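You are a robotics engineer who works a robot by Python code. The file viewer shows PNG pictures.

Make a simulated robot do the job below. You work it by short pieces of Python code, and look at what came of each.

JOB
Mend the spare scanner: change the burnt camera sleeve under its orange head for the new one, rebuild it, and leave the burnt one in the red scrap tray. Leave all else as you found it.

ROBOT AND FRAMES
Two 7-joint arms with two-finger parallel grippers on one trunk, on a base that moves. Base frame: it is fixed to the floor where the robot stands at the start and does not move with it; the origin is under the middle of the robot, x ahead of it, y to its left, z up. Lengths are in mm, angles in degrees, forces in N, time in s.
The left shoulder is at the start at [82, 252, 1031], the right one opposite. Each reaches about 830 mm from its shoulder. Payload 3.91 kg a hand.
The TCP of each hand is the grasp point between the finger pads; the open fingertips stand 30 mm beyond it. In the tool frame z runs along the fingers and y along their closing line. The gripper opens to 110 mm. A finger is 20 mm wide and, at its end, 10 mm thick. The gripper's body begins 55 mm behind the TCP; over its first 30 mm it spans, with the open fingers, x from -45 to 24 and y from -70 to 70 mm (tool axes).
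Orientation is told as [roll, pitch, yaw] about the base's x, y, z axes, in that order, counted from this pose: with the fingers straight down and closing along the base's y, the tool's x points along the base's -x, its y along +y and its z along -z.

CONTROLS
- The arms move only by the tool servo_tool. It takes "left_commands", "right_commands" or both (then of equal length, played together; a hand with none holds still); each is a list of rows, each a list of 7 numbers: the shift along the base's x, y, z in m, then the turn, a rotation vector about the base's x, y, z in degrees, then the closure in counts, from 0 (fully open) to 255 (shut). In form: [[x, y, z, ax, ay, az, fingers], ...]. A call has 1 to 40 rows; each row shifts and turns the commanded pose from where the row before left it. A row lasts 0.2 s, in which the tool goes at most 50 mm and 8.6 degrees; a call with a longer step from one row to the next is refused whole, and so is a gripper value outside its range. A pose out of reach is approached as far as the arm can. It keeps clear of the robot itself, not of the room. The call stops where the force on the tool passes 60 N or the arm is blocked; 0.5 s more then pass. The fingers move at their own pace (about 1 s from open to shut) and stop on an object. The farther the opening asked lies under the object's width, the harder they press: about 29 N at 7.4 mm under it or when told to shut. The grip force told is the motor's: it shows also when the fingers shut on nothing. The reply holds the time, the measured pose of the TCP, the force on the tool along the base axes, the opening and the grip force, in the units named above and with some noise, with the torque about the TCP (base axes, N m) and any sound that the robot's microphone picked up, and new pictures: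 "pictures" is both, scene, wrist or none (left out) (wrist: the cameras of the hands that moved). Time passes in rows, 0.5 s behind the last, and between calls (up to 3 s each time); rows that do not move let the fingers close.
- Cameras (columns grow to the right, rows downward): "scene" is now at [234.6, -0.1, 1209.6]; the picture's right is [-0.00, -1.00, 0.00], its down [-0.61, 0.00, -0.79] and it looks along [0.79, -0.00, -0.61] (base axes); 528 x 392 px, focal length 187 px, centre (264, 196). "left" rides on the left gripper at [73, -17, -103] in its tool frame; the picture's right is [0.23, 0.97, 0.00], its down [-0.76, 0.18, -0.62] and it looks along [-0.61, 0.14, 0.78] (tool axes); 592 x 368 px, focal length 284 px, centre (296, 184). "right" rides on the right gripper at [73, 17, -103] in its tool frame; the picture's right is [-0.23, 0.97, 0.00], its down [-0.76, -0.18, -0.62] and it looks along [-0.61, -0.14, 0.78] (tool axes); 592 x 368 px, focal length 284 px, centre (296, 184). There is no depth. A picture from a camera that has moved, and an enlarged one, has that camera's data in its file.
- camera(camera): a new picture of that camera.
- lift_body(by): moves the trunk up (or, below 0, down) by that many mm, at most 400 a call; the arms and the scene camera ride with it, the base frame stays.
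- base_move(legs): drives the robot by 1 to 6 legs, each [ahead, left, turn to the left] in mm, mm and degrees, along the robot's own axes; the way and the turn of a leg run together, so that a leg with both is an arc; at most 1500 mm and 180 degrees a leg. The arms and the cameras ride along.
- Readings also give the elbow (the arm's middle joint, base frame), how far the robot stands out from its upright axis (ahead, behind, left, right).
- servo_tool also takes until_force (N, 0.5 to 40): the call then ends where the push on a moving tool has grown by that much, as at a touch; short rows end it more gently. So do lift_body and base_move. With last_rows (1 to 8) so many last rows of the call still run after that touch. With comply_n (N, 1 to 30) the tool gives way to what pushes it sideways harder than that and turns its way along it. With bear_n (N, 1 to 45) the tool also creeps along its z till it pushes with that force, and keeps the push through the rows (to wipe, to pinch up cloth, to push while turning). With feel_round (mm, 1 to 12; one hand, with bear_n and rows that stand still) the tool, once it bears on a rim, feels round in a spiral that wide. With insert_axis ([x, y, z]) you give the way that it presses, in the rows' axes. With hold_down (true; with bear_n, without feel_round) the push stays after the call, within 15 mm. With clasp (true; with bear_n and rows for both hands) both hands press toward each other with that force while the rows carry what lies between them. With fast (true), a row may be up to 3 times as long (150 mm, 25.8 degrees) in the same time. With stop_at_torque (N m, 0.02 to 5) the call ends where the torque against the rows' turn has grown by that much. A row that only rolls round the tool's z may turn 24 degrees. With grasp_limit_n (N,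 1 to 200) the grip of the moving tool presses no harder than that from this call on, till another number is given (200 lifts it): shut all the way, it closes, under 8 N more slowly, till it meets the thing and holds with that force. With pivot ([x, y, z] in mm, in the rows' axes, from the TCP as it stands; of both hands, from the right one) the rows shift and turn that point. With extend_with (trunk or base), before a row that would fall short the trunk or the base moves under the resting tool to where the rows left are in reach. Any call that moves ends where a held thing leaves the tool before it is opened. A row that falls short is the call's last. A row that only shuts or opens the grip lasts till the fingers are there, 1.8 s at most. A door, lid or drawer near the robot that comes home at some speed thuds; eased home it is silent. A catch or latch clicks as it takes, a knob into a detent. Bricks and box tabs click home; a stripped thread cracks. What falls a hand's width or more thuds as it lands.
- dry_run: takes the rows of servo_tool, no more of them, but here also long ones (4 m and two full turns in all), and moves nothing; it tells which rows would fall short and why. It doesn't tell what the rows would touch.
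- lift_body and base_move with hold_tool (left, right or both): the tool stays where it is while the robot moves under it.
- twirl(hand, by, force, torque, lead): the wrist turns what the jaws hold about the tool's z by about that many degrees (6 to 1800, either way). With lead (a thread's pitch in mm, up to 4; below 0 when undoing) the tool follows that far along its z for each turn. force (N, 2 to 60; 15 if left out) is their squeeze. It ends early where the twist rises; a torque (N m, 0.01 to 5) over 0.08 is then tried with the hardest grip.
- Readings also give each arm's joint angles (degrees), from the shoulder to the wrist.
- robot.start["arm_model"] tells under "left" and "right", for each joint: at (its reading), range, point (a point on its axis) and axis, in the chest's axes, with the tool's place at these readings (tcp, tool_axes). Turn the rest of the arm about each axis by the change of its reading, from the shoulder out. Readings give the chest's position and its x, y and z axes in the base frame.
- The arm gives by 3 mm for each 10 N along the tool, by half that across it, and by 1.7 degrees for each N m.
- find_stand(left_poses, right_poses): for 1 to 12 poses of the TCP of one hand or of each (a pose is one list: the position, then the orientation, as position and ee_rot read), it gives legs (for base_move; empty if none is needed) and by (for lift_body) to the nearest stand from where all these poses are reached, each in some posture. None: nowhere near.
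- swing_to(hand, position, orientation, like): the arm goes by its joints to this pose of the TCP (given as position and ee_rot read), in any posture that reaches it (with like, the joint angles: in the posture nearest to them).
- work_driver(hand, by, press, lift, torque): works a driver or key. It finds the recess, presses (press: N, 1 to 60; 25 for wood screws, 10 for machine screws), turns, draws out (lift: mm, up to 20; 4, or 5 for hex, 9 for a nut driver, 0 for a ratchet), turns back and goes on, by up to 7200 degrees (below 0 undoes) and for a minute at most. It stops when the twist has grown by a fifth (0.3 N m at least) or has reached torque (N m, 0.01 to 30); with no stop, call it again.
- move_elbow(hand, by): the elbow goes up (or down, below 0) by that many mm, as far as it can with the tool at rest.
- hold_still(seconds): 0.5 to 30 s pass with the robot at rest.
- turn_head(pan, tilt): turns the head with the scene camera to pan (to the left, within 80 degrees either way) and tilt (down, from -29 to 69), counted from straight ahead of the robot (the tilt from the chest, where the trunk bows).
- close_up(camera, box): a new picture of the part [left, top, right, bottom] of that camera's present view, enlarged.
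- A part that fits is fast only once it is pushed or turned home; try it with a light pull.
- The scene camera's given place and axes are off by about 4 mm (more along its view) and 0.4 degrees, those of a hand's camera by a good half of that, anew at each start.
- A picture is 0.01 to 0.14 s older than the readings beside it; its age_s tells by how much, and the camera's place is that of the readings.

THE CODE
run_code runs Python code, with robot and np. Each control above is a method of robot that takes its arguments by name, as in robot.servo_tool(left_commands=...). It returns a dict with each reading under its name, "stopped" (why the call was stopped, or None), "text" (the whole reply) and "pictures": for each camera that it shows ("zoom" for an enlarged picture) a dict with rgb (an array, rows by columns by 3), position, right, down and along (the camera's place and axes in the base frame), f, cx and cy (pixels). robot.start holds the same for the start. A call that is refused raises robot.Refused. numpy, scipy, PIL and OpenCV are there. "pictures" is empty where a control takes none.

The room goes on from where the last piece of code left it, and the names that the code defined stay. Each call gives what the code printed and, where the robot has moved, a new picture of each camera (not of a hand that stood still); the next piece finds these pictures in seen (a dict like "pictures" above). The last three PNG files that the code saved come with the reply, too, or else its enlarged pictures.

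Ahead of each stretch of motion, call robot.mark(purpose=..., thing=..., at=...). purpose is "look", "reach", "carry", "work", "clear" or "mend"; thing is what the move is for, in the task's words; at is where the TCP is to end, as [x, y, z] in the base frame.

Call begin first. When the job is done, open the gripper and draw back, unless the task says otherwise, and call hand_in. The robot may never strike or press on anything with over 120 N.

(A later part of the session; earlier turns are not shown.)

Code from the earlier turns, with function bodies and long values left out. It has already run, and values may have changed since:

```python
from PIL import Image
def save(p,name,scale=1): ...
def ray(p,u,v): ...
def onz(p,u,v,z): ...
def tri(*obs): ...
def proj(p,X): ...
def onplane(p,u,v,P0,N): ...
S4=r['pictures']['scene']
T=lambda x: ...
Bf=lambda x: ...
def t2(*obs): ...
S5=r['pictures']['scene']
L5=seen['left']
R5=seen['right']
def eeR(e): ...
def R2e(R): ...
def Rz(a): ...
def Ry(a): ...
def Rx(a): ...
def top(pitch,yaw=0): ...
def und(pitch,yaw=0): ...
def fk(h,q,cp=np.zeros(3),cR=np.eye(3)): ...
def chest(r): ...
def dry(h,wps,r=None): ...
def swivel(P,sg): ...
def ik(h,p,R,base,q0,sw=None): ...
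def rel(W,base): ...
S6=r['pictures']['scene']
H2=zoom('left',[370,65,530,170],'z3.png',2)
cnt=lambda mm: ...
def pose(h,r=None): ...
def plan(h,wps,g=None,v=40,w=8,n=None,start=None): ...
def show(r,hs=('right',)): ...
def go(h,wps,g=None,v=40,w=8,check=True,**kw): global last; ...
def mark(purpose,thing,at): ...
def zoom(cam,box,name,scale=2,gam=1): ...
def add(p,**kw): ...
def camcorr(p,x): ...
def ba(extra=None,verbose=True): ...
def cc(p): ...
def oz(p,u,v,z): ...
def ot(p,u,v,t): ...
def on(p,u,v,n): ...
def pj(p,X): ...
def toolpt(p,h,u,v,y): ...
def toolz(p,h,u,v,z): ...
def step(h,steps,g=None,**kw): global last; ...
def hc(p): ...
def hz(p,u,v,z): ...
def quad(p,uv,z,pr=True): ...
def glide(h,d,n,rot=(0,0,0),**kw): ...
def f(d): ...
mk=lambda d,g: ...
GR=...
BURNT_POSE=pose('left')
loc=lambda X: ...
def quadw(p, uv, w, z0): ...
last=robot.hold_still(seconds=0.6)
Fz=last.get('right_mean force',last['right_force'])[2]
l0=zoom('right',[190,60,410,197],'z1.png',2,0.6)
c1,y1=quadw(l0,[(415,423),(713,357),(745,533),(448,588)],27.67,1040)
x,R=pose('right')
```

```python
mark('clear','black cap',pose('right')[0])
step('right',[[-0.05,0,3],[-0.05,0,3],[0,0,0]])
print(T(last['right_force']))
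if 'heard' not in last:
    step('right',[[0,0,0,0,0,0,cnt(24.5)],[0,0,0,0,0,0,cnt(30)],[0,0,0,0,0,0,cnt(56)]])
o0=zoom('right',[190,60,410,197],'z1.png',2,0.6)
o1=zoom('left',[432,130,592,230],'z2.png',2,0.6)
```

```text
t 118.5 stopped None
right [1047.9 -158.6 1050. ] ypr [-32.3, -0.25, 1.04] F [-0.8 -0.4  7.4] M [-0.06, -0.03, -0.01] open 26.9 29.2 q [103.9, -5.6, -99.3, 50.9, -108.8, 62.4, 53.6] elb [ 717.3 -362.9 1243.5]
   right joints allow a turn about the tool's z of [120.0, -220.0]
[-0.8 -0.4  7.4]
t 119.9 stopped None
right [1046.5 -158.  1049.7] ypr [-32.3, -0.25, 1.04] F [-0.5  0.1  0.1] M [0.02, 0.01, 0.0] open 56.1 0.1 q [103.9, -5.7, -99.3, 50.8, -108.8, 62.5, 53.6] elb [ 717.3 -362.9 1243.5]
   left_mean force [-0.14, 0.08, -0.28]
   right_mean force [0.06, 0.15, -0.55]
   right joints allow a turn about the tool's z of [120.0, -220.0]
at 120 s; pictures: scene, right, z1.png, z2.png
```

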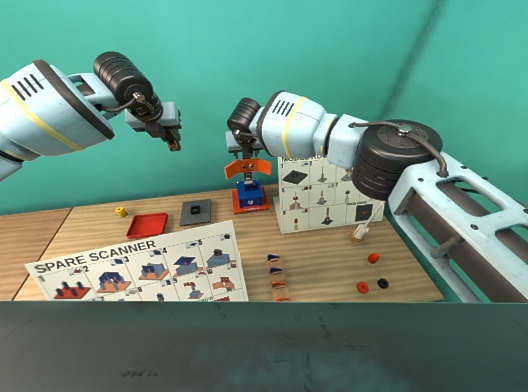

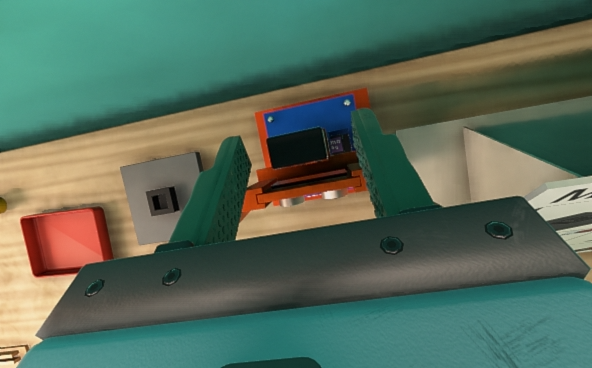

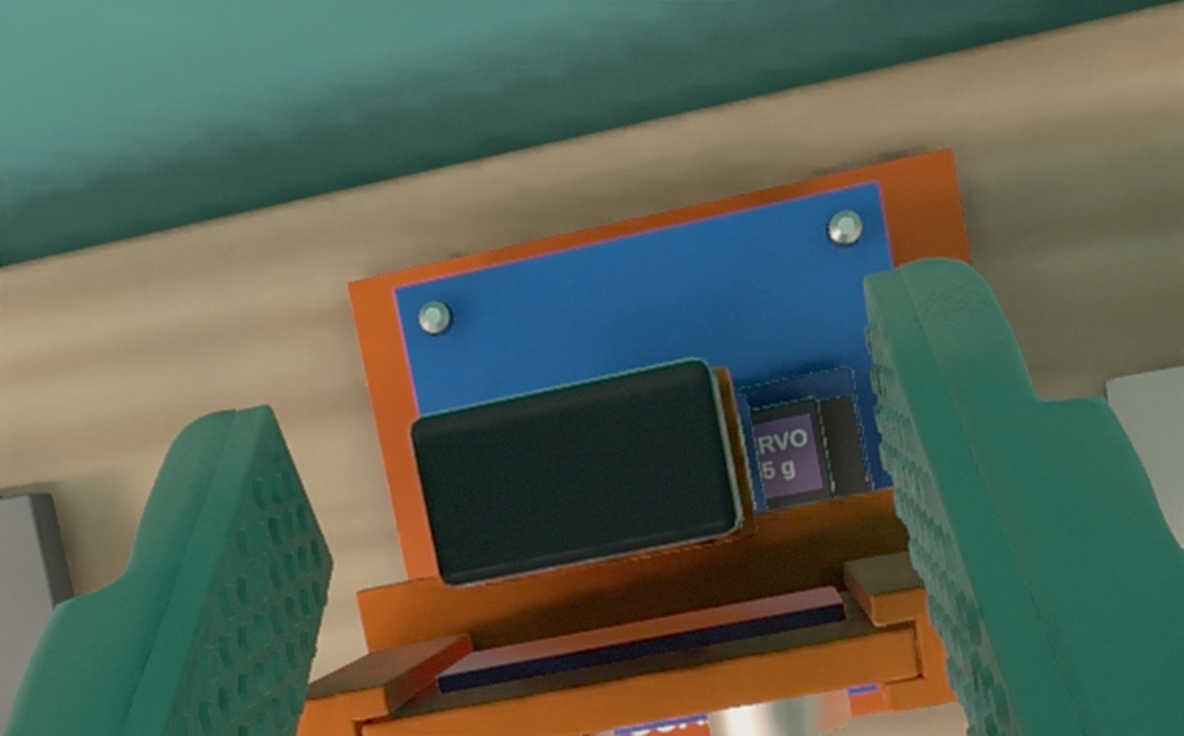

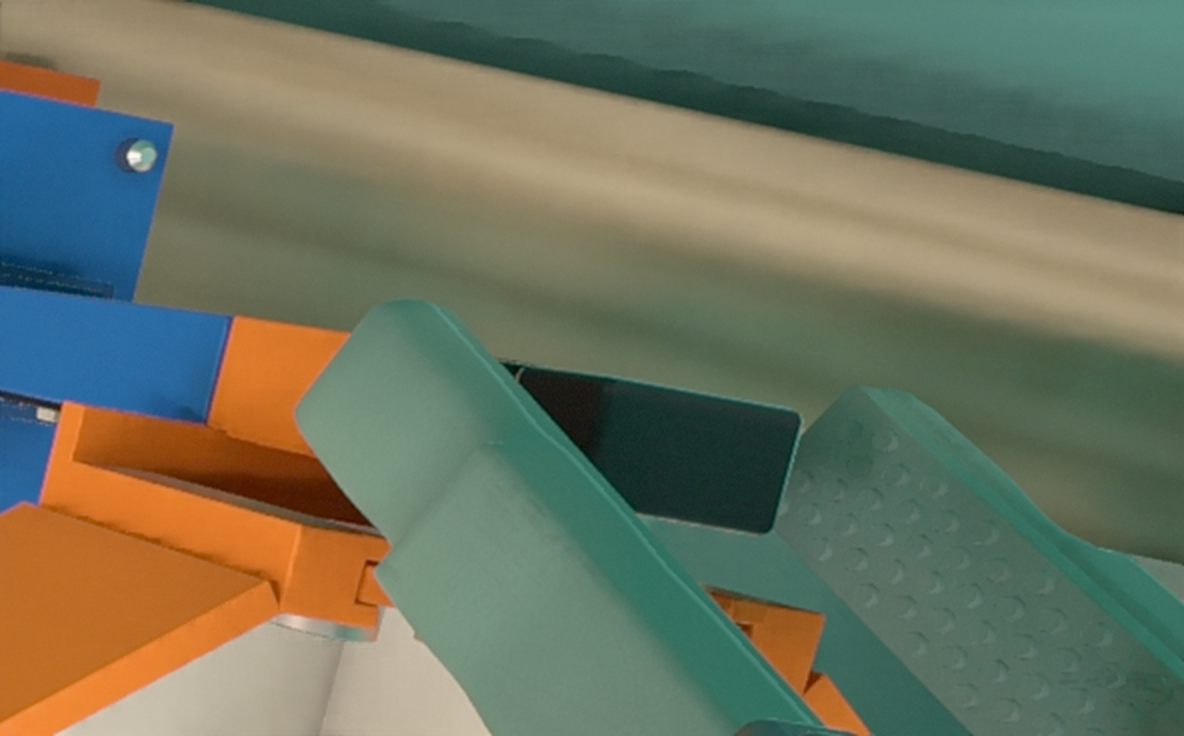

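```python
def t3(*obs):
    x,e=tri(*[(cc(p),u/2,v/2) for p,u,v in obs]); return T(x),e
Lc=robot.camera(camera='left')['pictures']['left']; Lc['cam']='left'; Lc['r']=last
print('tray BR',t3((H2,178,466),(Lc,387,292),(S6,337,425)),'BL',t3((H2,632,512),(Lc,208,252),(S6,267,430)),'FL',t3((H2,806,158),(Lc,186,378),(S6,251,471)))
for u,v in [(387,292),(208,252),(186,378),(364,412)]: print(oz(Lc,u,v,800))
S4['cam']='scene'
E_R=t3((L5,244,199),(S5,500,369),(R5,955,311),(S6,464,439));E_L=t3((L5,1127,298),(S5,189,391),(S6,50,528),(S4,253,310)); print(E_R,E_L)
E_R=E_R[0];E_L=E_L[0]
edge=np.r_[np.linspace(E_R,E_L,60),np.linspace(E_L,[600,307,781],30)]
def clear(P):
    seg=np.r_[np.linspace(P[1],P[3],30),np.linspace(P[3],P[5],30)]
    return np.linalg.norm(seg[:,None]-edge[None],axis=2).min()
ql=np.array(last['left_joint angles']); c_,cR_=chest(last); print('swivel now',swivel(fk('left',ql,c_,cR_)[2],1))
for yaw in(0,30,50,70,-40,-70):
    tcp=np.array([995,250,846])-Rz(yaw)@[10,0,0]
    for sw in (0,20,35,50):
        q,e,P,s=ik('left',tcp,top(32,yaw),last,ql,sw); print(yaw,round(s),q.round(),round(e,1),P[3].round(),'clear',round(clear(P)))
```

```text
tray BR (array([1032.5,  183.5,  797.4]), [5.2, 2.5, 2.8]) BL (array([1036.3,  314.6,  801.2]), [1.7, 3.1, 1.4]) FL (array([939. , 315.7, 803. ]), [2.3, 1.3, 1.3])
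[1033.   180.4  800. ]
[1037.1  311.8  800. ]
[939.4 316.3 800. ]
[935.4 183.5 800. ]
(array([ 780. , -100.3, 1044.7]), [0.1, 0.7, 0.5, 0.3]) (array([ 733. ,  315. , 1046.8]), [0.5, 1.4, 0.5, 0.7])
swivel now -10.494549011000391
0 0 [  65.   64.  -80.   89. -133.   42.   52.] 0.0 [ 642.  388. 1140.] clear 39
0 20 [  95.   62. -121.   89. -133.   32.   68.] 0.0 [ 678.  376. 1198.] clear 73
0 35 [ 109.   55. -144.   89. -137.   24.   85.] 0.0 [ 705.  353. 1237.] clear 93
0 37 [ 110.   54. -147.   89. -138.   23.   88.] 0.0 [ 709.  348. 1242.] clear 95
30 0 [  68.   58.  -82.   88. -143.   62.   87.] 0.0 [ 670.  362. 1128.] clear 42
30 20 [  92.   55. -117.   88. -136.   53.   99.] 0.0 [ 703.  350. 1188.] clear 81
30 35 [ 105.   49. -139.   88. -132.   45.  109.] 0.0 [ 728.  326. 1228.] clear 101
30 42 [ 110.   46. -147.   88. -131.   41.  114.] 0.0 [ 739.  310. 1244.] clear 108
50 0 [  71.   52.  -83.   83. -141.   74.  103.] 0.0 [ 693.  335. 1122.] clear 48
50 20 [  91.   50. -114.   83. -130.   64.  113.] 0.0 [ 723.  324. 1180.] clear 90
50 35 [ 103.   44. -134.   83. -123.   56.  120.] 0.0 [ 744.  301. 1218.] clear 112
50 46 [ 109.   39. -147.   83. -117.   49.  125.] 0.0 [ 758.  277. 1242.] clear 124
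70 0 [  74.   45.  -85.   73. -136.   83.  116.] 0.0 [ 717.  303. 1119.] clear 57
70 20 [  90.   44. -112.   73. -122.   73.  124.] 0.0 [ 741.  293. 1171.] clear 99
70 35 [ 100.   39. -131.   73. -112.   65.  129.] 0.0 [ 758.  273. 1205.] clear 123
70 50 [ 107.   33. -147.   73. -101.   56.  132.] 0.0 [ 772.  245. 1234.] clear 138
-40 0 [ 67.  65. -80.  76. -81.  35. -32.] 0.0 [ 643.  390. 1145.] clear 64
-40 20 [  93.   63. -120.   76.  -58.   23.  -40.] 0.0 [ 672.  380. 1195.] clear 87
-40 34 [ 106.   57. -143.   76.  -28.   17.  -60.] 0.0 [ 697.  361. 1227.] clear 103
-40 38 [ 108.   56. -147.   76.  -20.   16.  -67.] 0.0 [ 702.  356. 1232.] clear 106
-70 0 [ 72.  57. -83.  56. -58.  55. -81.] 0.0 [ 677.  359. 1137.] clear 72
-70 20 [  88.   56. -114.   56.  -35.   48.  -89.] 0.0 [ 697.  352. 1174.] clear 95
-70 35 [  97.   52. -135.   56.  -16.   45.  -98.] 0.0 [ 715.  338. 1197.] clear 111
-70 44 [ 102.   49. -147.   56.   -3.   44. -105.] 0.0 [ 726.  326. 1210.] clear 120
at 120 s; pictures: none, as the robot has not moved
```

```python
x,R=pose('right'); TY=82
RL=Rz(TY-1.2)@BURNT_POSE[1]
TP=np.array([994,248,846])-Rz(TY)@[10,0,0]
rl=plan('left',[([TP[0],TP[1],1080],RL)])
rr=plan('right',[(x+[-3,0,60],R),([960,-200,1150],top(32,-3)),([830,-300,1170],top(30,-9))],cnt(56),n=len(rl))
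for w in rr[4:]: w[6]=0
d=robot.dry_run(left_commands=rl,right_commands=rr)['text']; print(len(rl),d)
q,e,P,s=ik('left',[TP[0],TP[1],1080],RL,last,ql,-15); print(q,clear(P))
if d.startswith('every') and clear(P)>110:
    mark('carry','burnt camera sleeve',[TP[0],TP[1],1080])
    last=robot.servo_tool(left_commands=rl,right_commands=rr); GR['right']=0
    show(last,('left','right'))
    c_,cR_=chest(last); P=fk('left',last['left_joint angles'],c_,cR_)[2]; print(swivel(P,1),clear(P))
    q,e,P2,s=ik('left',pose('left')[0],RL,last,last['left_joint angles'],42); print(q,s,P2[3]-P[3])
p0_=zoom('scene',[203,149,291,214],'z1.png',2,1)
```

```text
13 every row is in reach
[  90.4   48.7  -70.7   83.2 -128.7  115.   114.6] 150.83670368554544
t 123.0 stopped None
left [ 991.8  238.9 1079.2] ypr [-32.2, -0.0, 81.9] F [-0.1  0.6 -0.3] M [-0.0, 0.01, 0.03] open 29.3 29.1 q [100.3, 50.3, -86.3, 83.6, -119.6, 108.9, 118.9] elb [ 733.2  320.2 1230.9]
right [ 829.6 -301.1 1167.7] ypr [-29.8, 0.17, -8.9] F [ 0.1 -0.  -0.5] M [-0.01, 0.02, 0.01] open 110.1 0.0 q [122.0, 34.2, -94.3, 119.0, -102.7, 85.1, 85.5] elb [ 627.6 -579.4 1333.7]
   left joints allow a turn about the tool's z of [290.0, -50.0]
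   right joints allow a turn about the tool's z of [90.0, -260.0]
-2.40871397343731 184.73549772138375
[ 135.4   37.5 -145.8   83.6  -86.2   79.6  125.8] 41.8837656748754 [  1.  -48.6 135.3]
at 123 s; pictures: scene, right, left, z1.png
```

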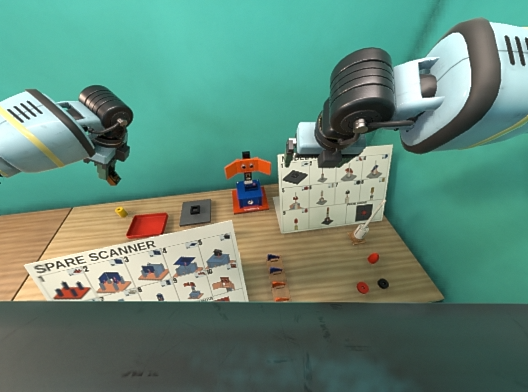

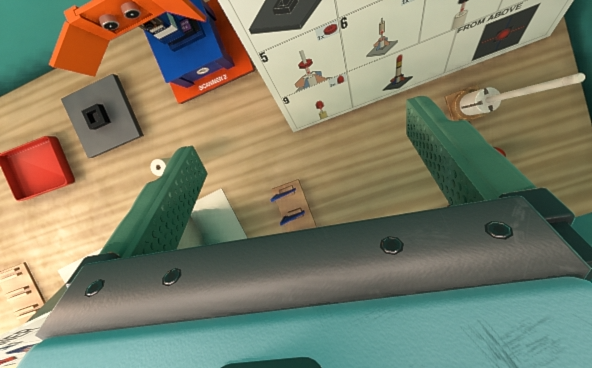

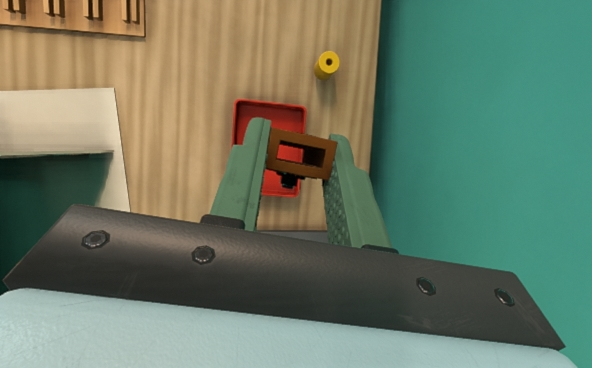

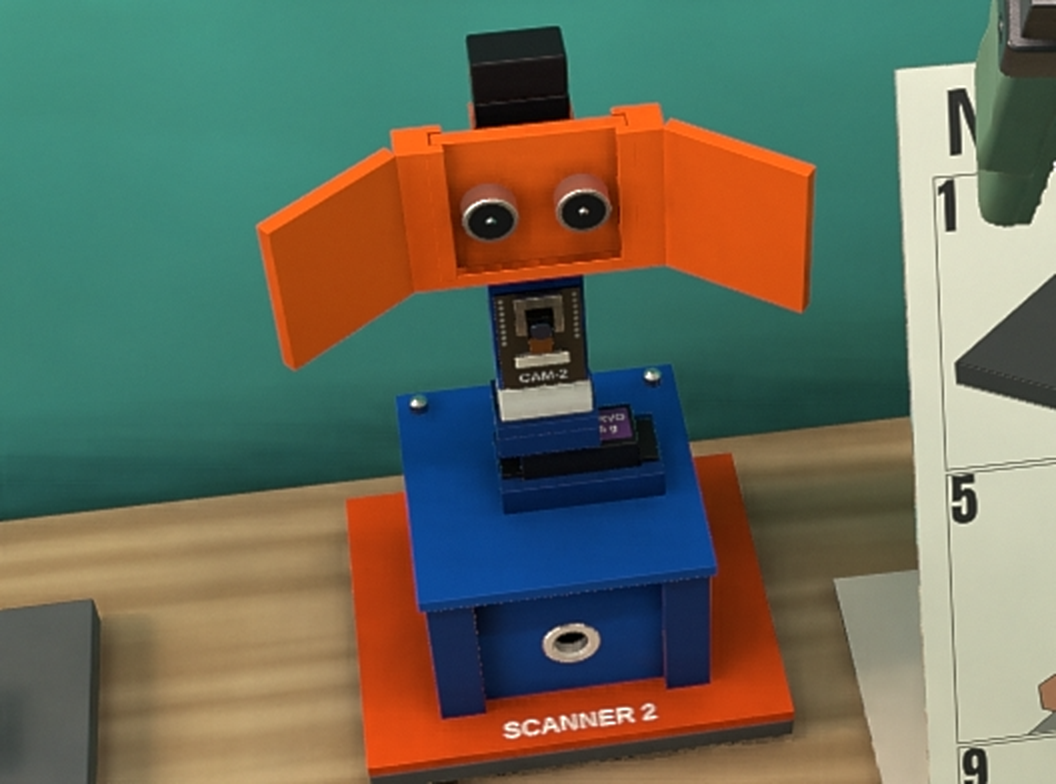

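```python
mark('carry','burnt camera sleeve',TP)
last=robot.move_elbow(hand='left',by=118); show(last,('left',))
def now():
    c_,cR_=chest(last); P=fk('left',last['left_joint angles'],c_,cR_)[2]; print('swivel',swivel(P,1),'clear',clear(P),c_); return swivel(P,1),clear(P)
s,c=now()
if s>28:
    glide('left',[0,0,905-pose('left')[0][2]],8); now()
p1_=zoom('scene',[0,110,260,303],'z1.png',2,0.8)
```

```text
t 125.0 stopped None
left [ 991.6  238.5 1079. ] ypr [-32.2, -0.17, 81.69] F [ 0.1 -0.7 -0.1] M [0.0, 0.0, -0.01] open 29.3 28.7 q [131.6, 41.1, -138.0, 83.6, -91.5, 84.2, 125.8] elb [ 730.7  286.9 1347.7]
swivel 34.70350936426783 clear 270.5986579066823 [ 401.3 -119.5 1243.9]
t 126.9 stopped None
left [993.  239.5 904.6] ypr [-32.2, -0.17, 81.69] F [-1.3 -0.2 -0.3] M [-0.0, -0.02, 0.0] open 29.3 28.7 q [103.3, 41.0, -124.5, 74.5, -107.2, 77.1, 132.1] elb [ 756.4  280.6 1225.1]
   left joints allow a turn about the tool's z of [300.0, -40.0]
swivel 28.641722792895404 clear 152.73192028866478 [ 401.6 -119.7 1243.6]
at 127 s; pictures: scene, left, z1.png
```

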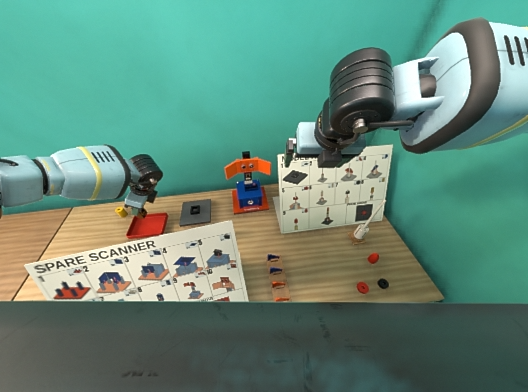

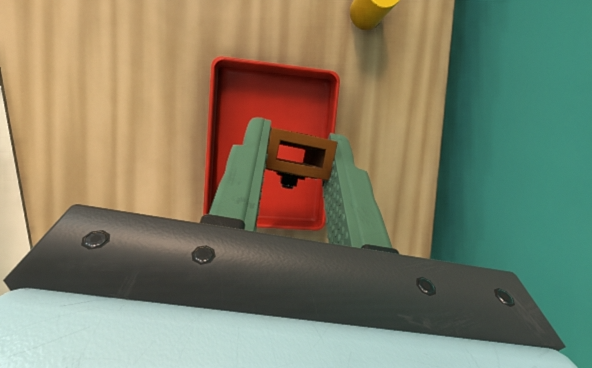

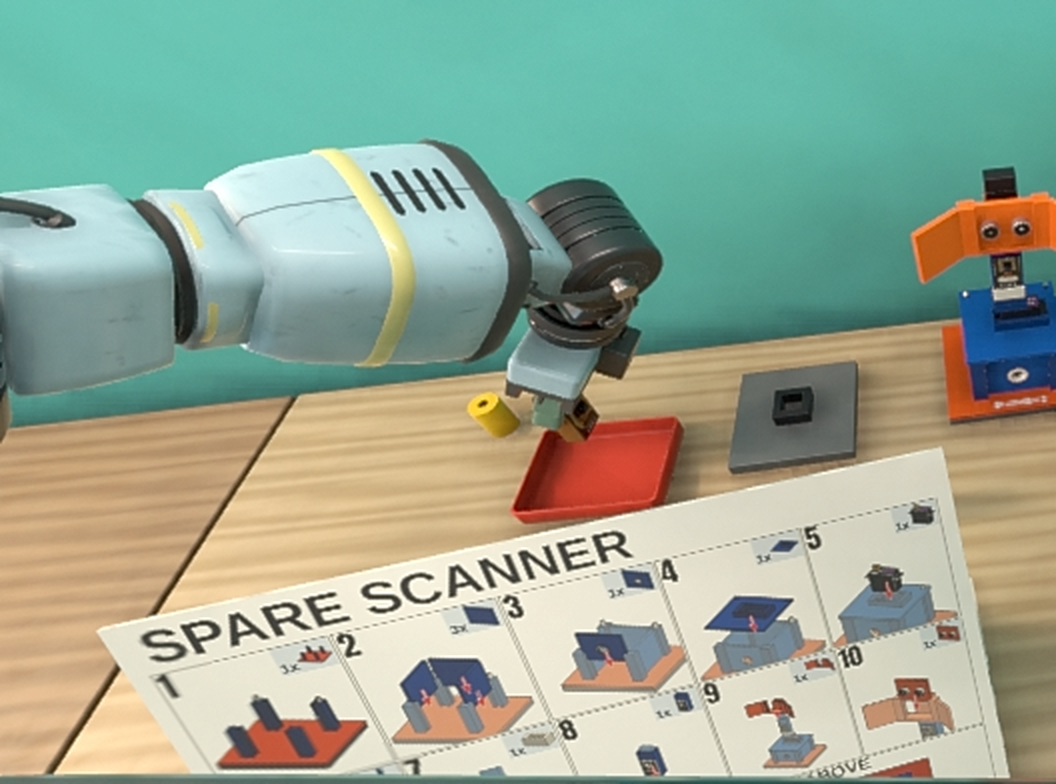

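```python
glide('left',[-3,0,-50],4); now()
step('left',[[0,0,-2.5]]*2+[[0,0,-1]]*12,until_force=2.5); now()
q0_=zoom('left',[120,0,472,219],'z1.png',2,0.7)
q1_=zoom('scene',[90,160,220,257],'z2.png',2,0.8)
```

```text
t 128.1 stopped None
left [989.9 236.9 855.3] ypr [-32.2, -0.17, 81.69] F [-0.4  0.9 -0.3] M [0.01, 0.02, -0.01] open 29.3 28.9 q [96.9, 38.3, -124.3, 69.0, -108.6, 72.7, 133.1] elb [ 758.4  264.1 1192. ]
   left joints allow a turn about the tool's z of [300.0, -40.0]
swivel 30.301354296128633 clear 124.60335349302163 [ 401.5 -119.5 1243.6]
t 130.4 stopped stopped in row 9 (left hand): the force on the tool changed by as much as was asked; the commanded pose now lies on the row's line, as far along as the tool got
left [989.3 237.  845.5] ypr [-32.2, -0.17, 81.59] F [-0.7  0.   0.1] M [0.02, -0.01, -0.03] open 29.3 29.5 q [95.7, 37.6, -124.2, 67.7, -108.9, 71.9, 133.2] elb [ 760.3  261.7 1187.5]
   left joints allow a turn about the tool's z of [300.0, -40.0]
   stopped in row 9 (left hand) the force on the tool changed by as much as was asked; the commanded pose now lies on the row's line, as far along as the tool got
swivel 30.61833448282782 clear 119.71114468288829 [ 401.5 -119.7 1243.6]
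at 130 s; pictures: scene, left, z1.png, z2.png
```

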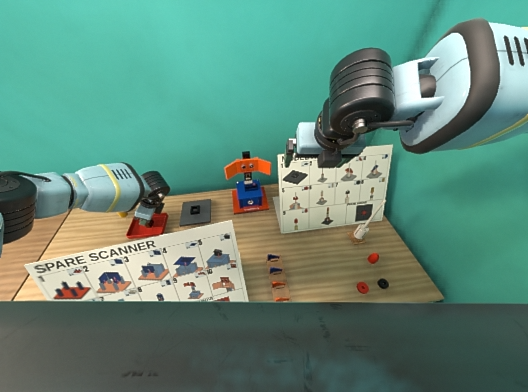

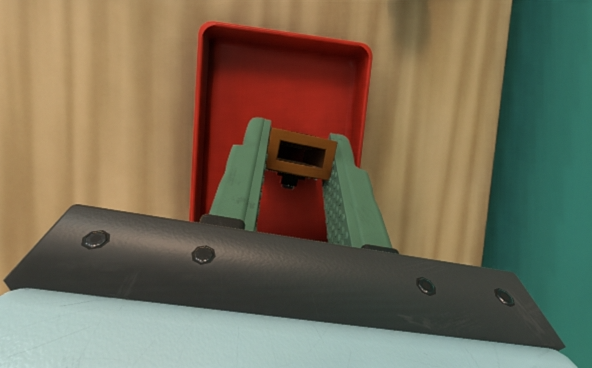

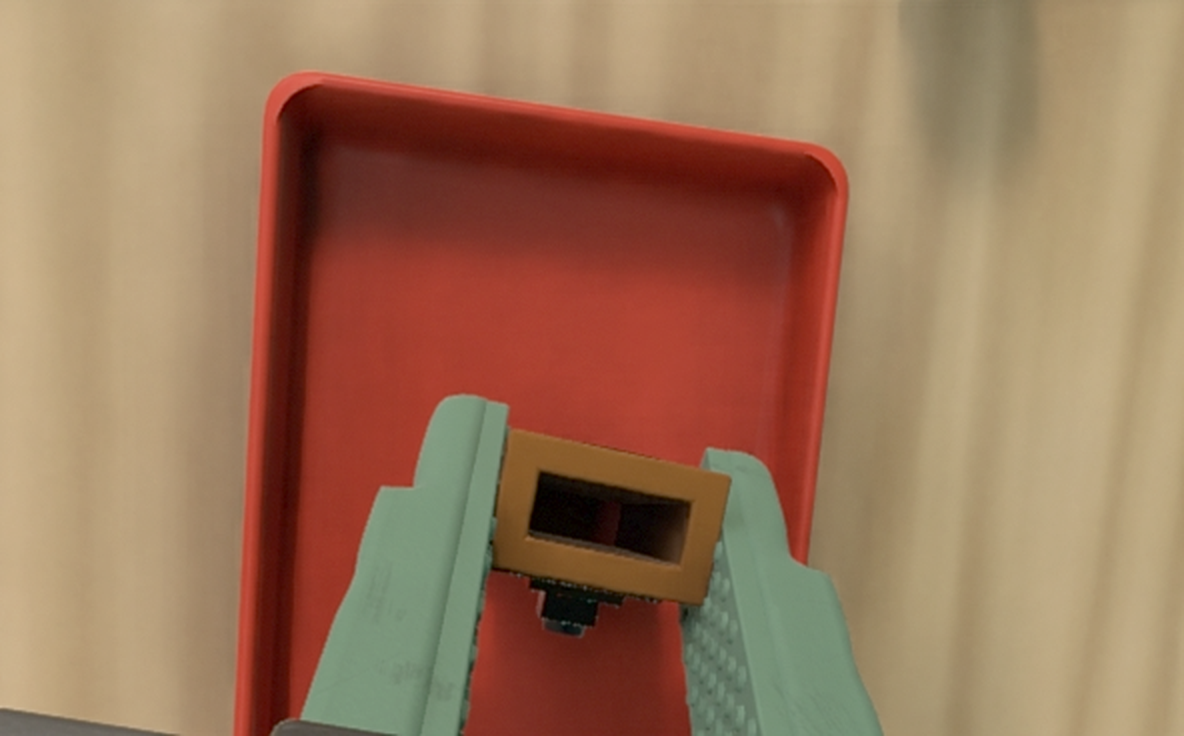

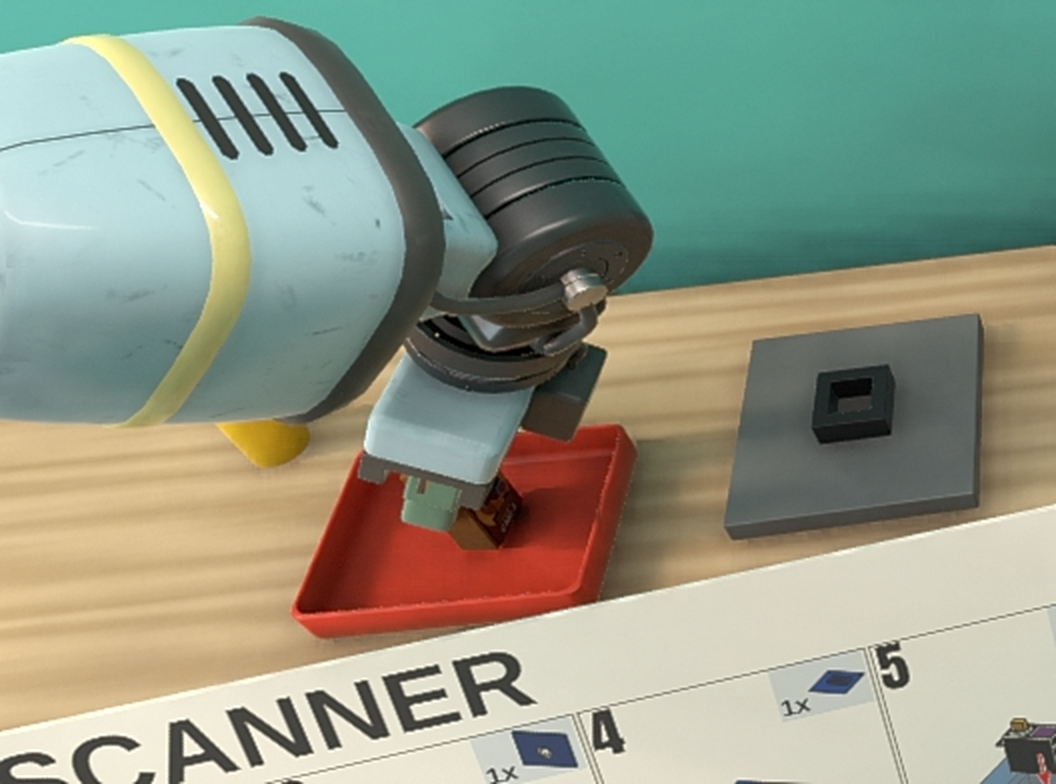

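```python
x,R=pose('left')
mark('clear','burnt camera sleeve',[950,215,1150])
step('left',[[0,0,0]],g=cnt(54))
rows=plan('left',[(x+[0,0,70],R),(x+[-3,0,200],R),([950,215,1150],Rz(-20)@R)],v=34)
for w in rows[4:]: w[6]=0
d=robot.dry_run(left_commands=rows)['text']; print(d)
if d.startswith('every'):
    last=robot.servo_tool(left_commands=rows); GR['left']=0; show(last,('left','right'))
r0=zoom('scene',[203,149,291,214],'z1.png',2,1)
r1=zoom('scene',[100,180,200,254],'z2.png',2,0.8)
Sf=robot.camera(camera='scene')['pictures']['scene']
Image.fromarray(np.vstack([S6['rgb'][130:310],Sf['rgb'][130:310]]).astype(np.uint8)).resize((1320,900),Image.LANCZOS).save('z3.png')
```

```text
t 131.0 stopped None
left [989.3 237.1 845.5] ypr [-32.2, -0.17, 81.59] F [-0.2  0.5 -0.5] M [0.01, -0.0, 0.03] open 54.0 0.1 q [95.7, 37.6, -124.2, 67.7, -108.9, 71.9, 133.2] elb [ 760.3  261.7 1187.5]
   left_mean force [-0.33, -0.23, 0.32]
   right_mean force [-0.3, -0.03, -0.2]
   left joints allow a turn about the tool's z of [300.0, -40.0]
every row is in reach
t 133.9 stopped None
left [ 949.3  215.9 1149.5] ypr [-32.3, 0.25, 61.76] F [ 0.4 -0.7 -0.2] M [0.0, 0.01, 0.04] open 109.9 0.1 q [132.8, 54.9, -117.9, 102.7, -103.7, 97.3, 113.0] elb [ 690.7  348.5 1332.8]
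right [ 829.7 -300.9 1167.5] ypr [-29.7, 0.17, -8.9] F [1. 0. 0.] M [0.0, -0.01, 0.01] open 110.1 0.1 q [121.9, 34.1, -94.3, 118.9, -102.6, 85.1, 85.5] elb [ 630.  -576.1 1334.7]
   left joints allow a turn about the tool's z of [280.0, -60.0]
at 134 s; pictures: scene, left, z1.png, z2.png, z3.png
```

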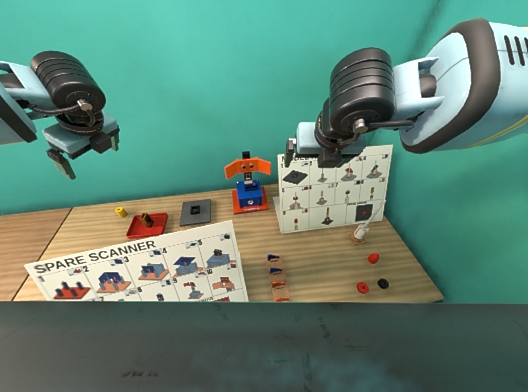

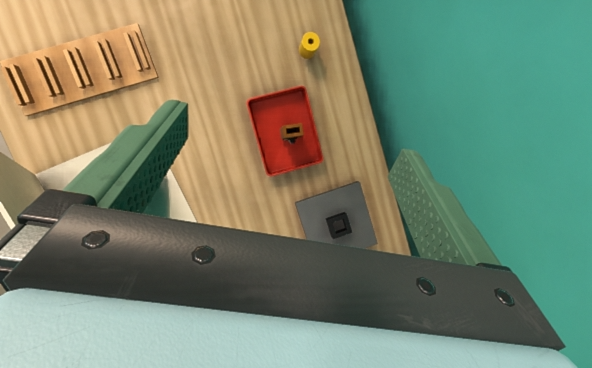

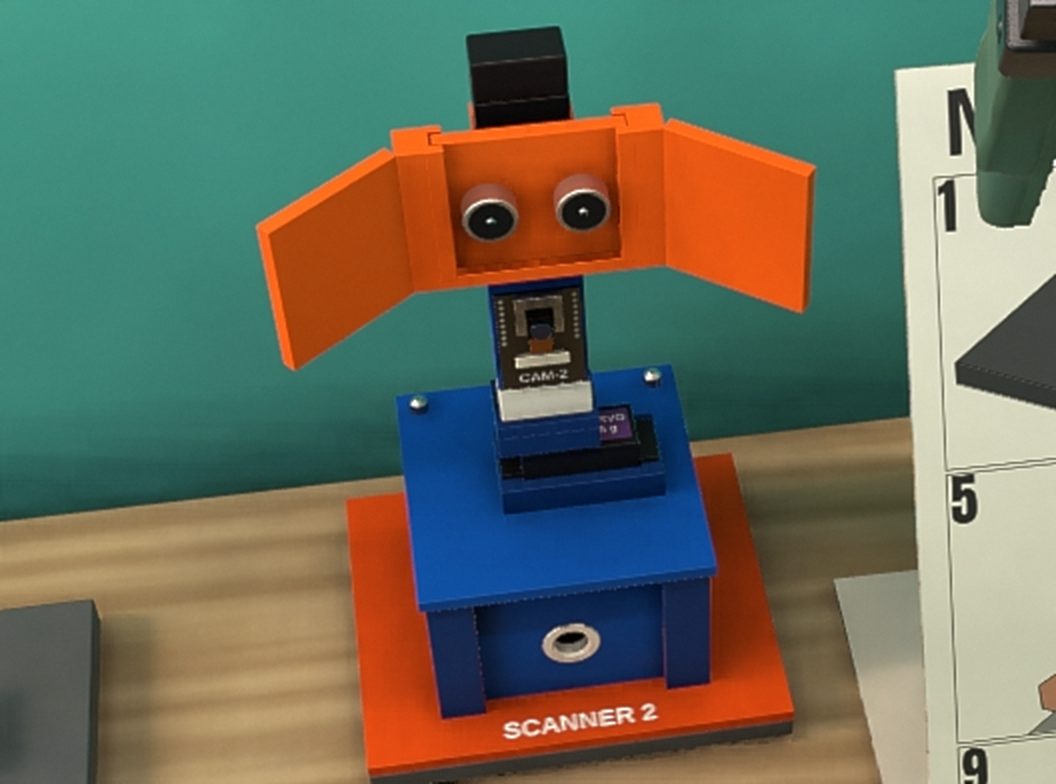

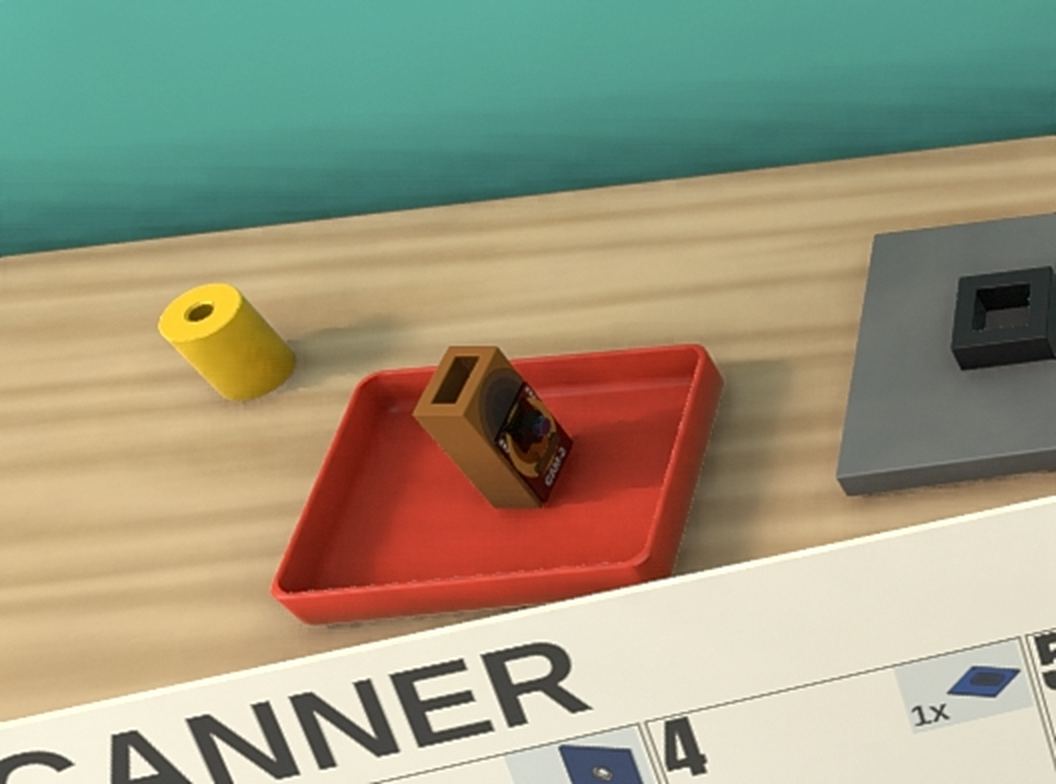

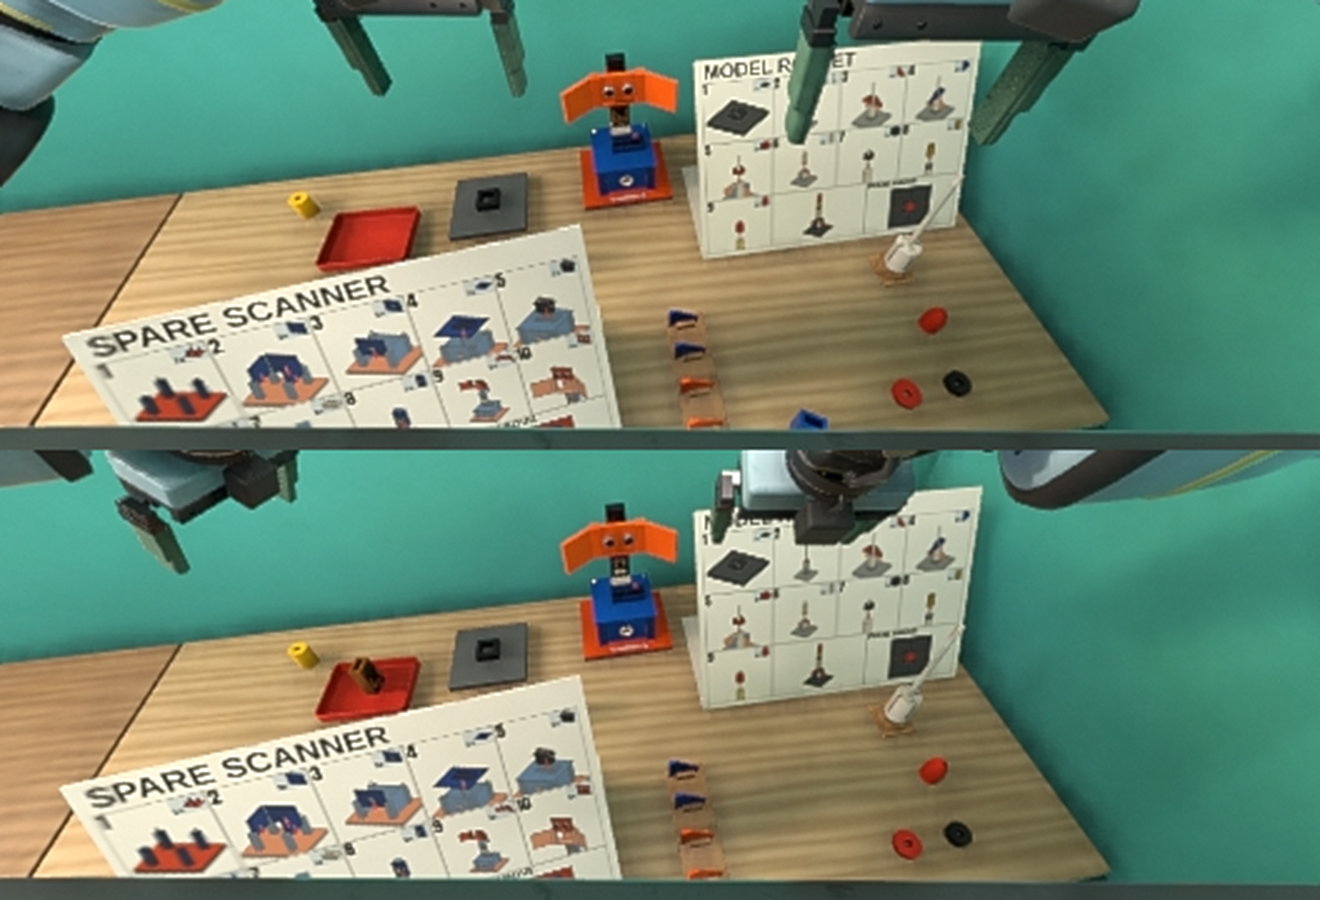

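Request:
hand_in()

```text
Handed in.
```

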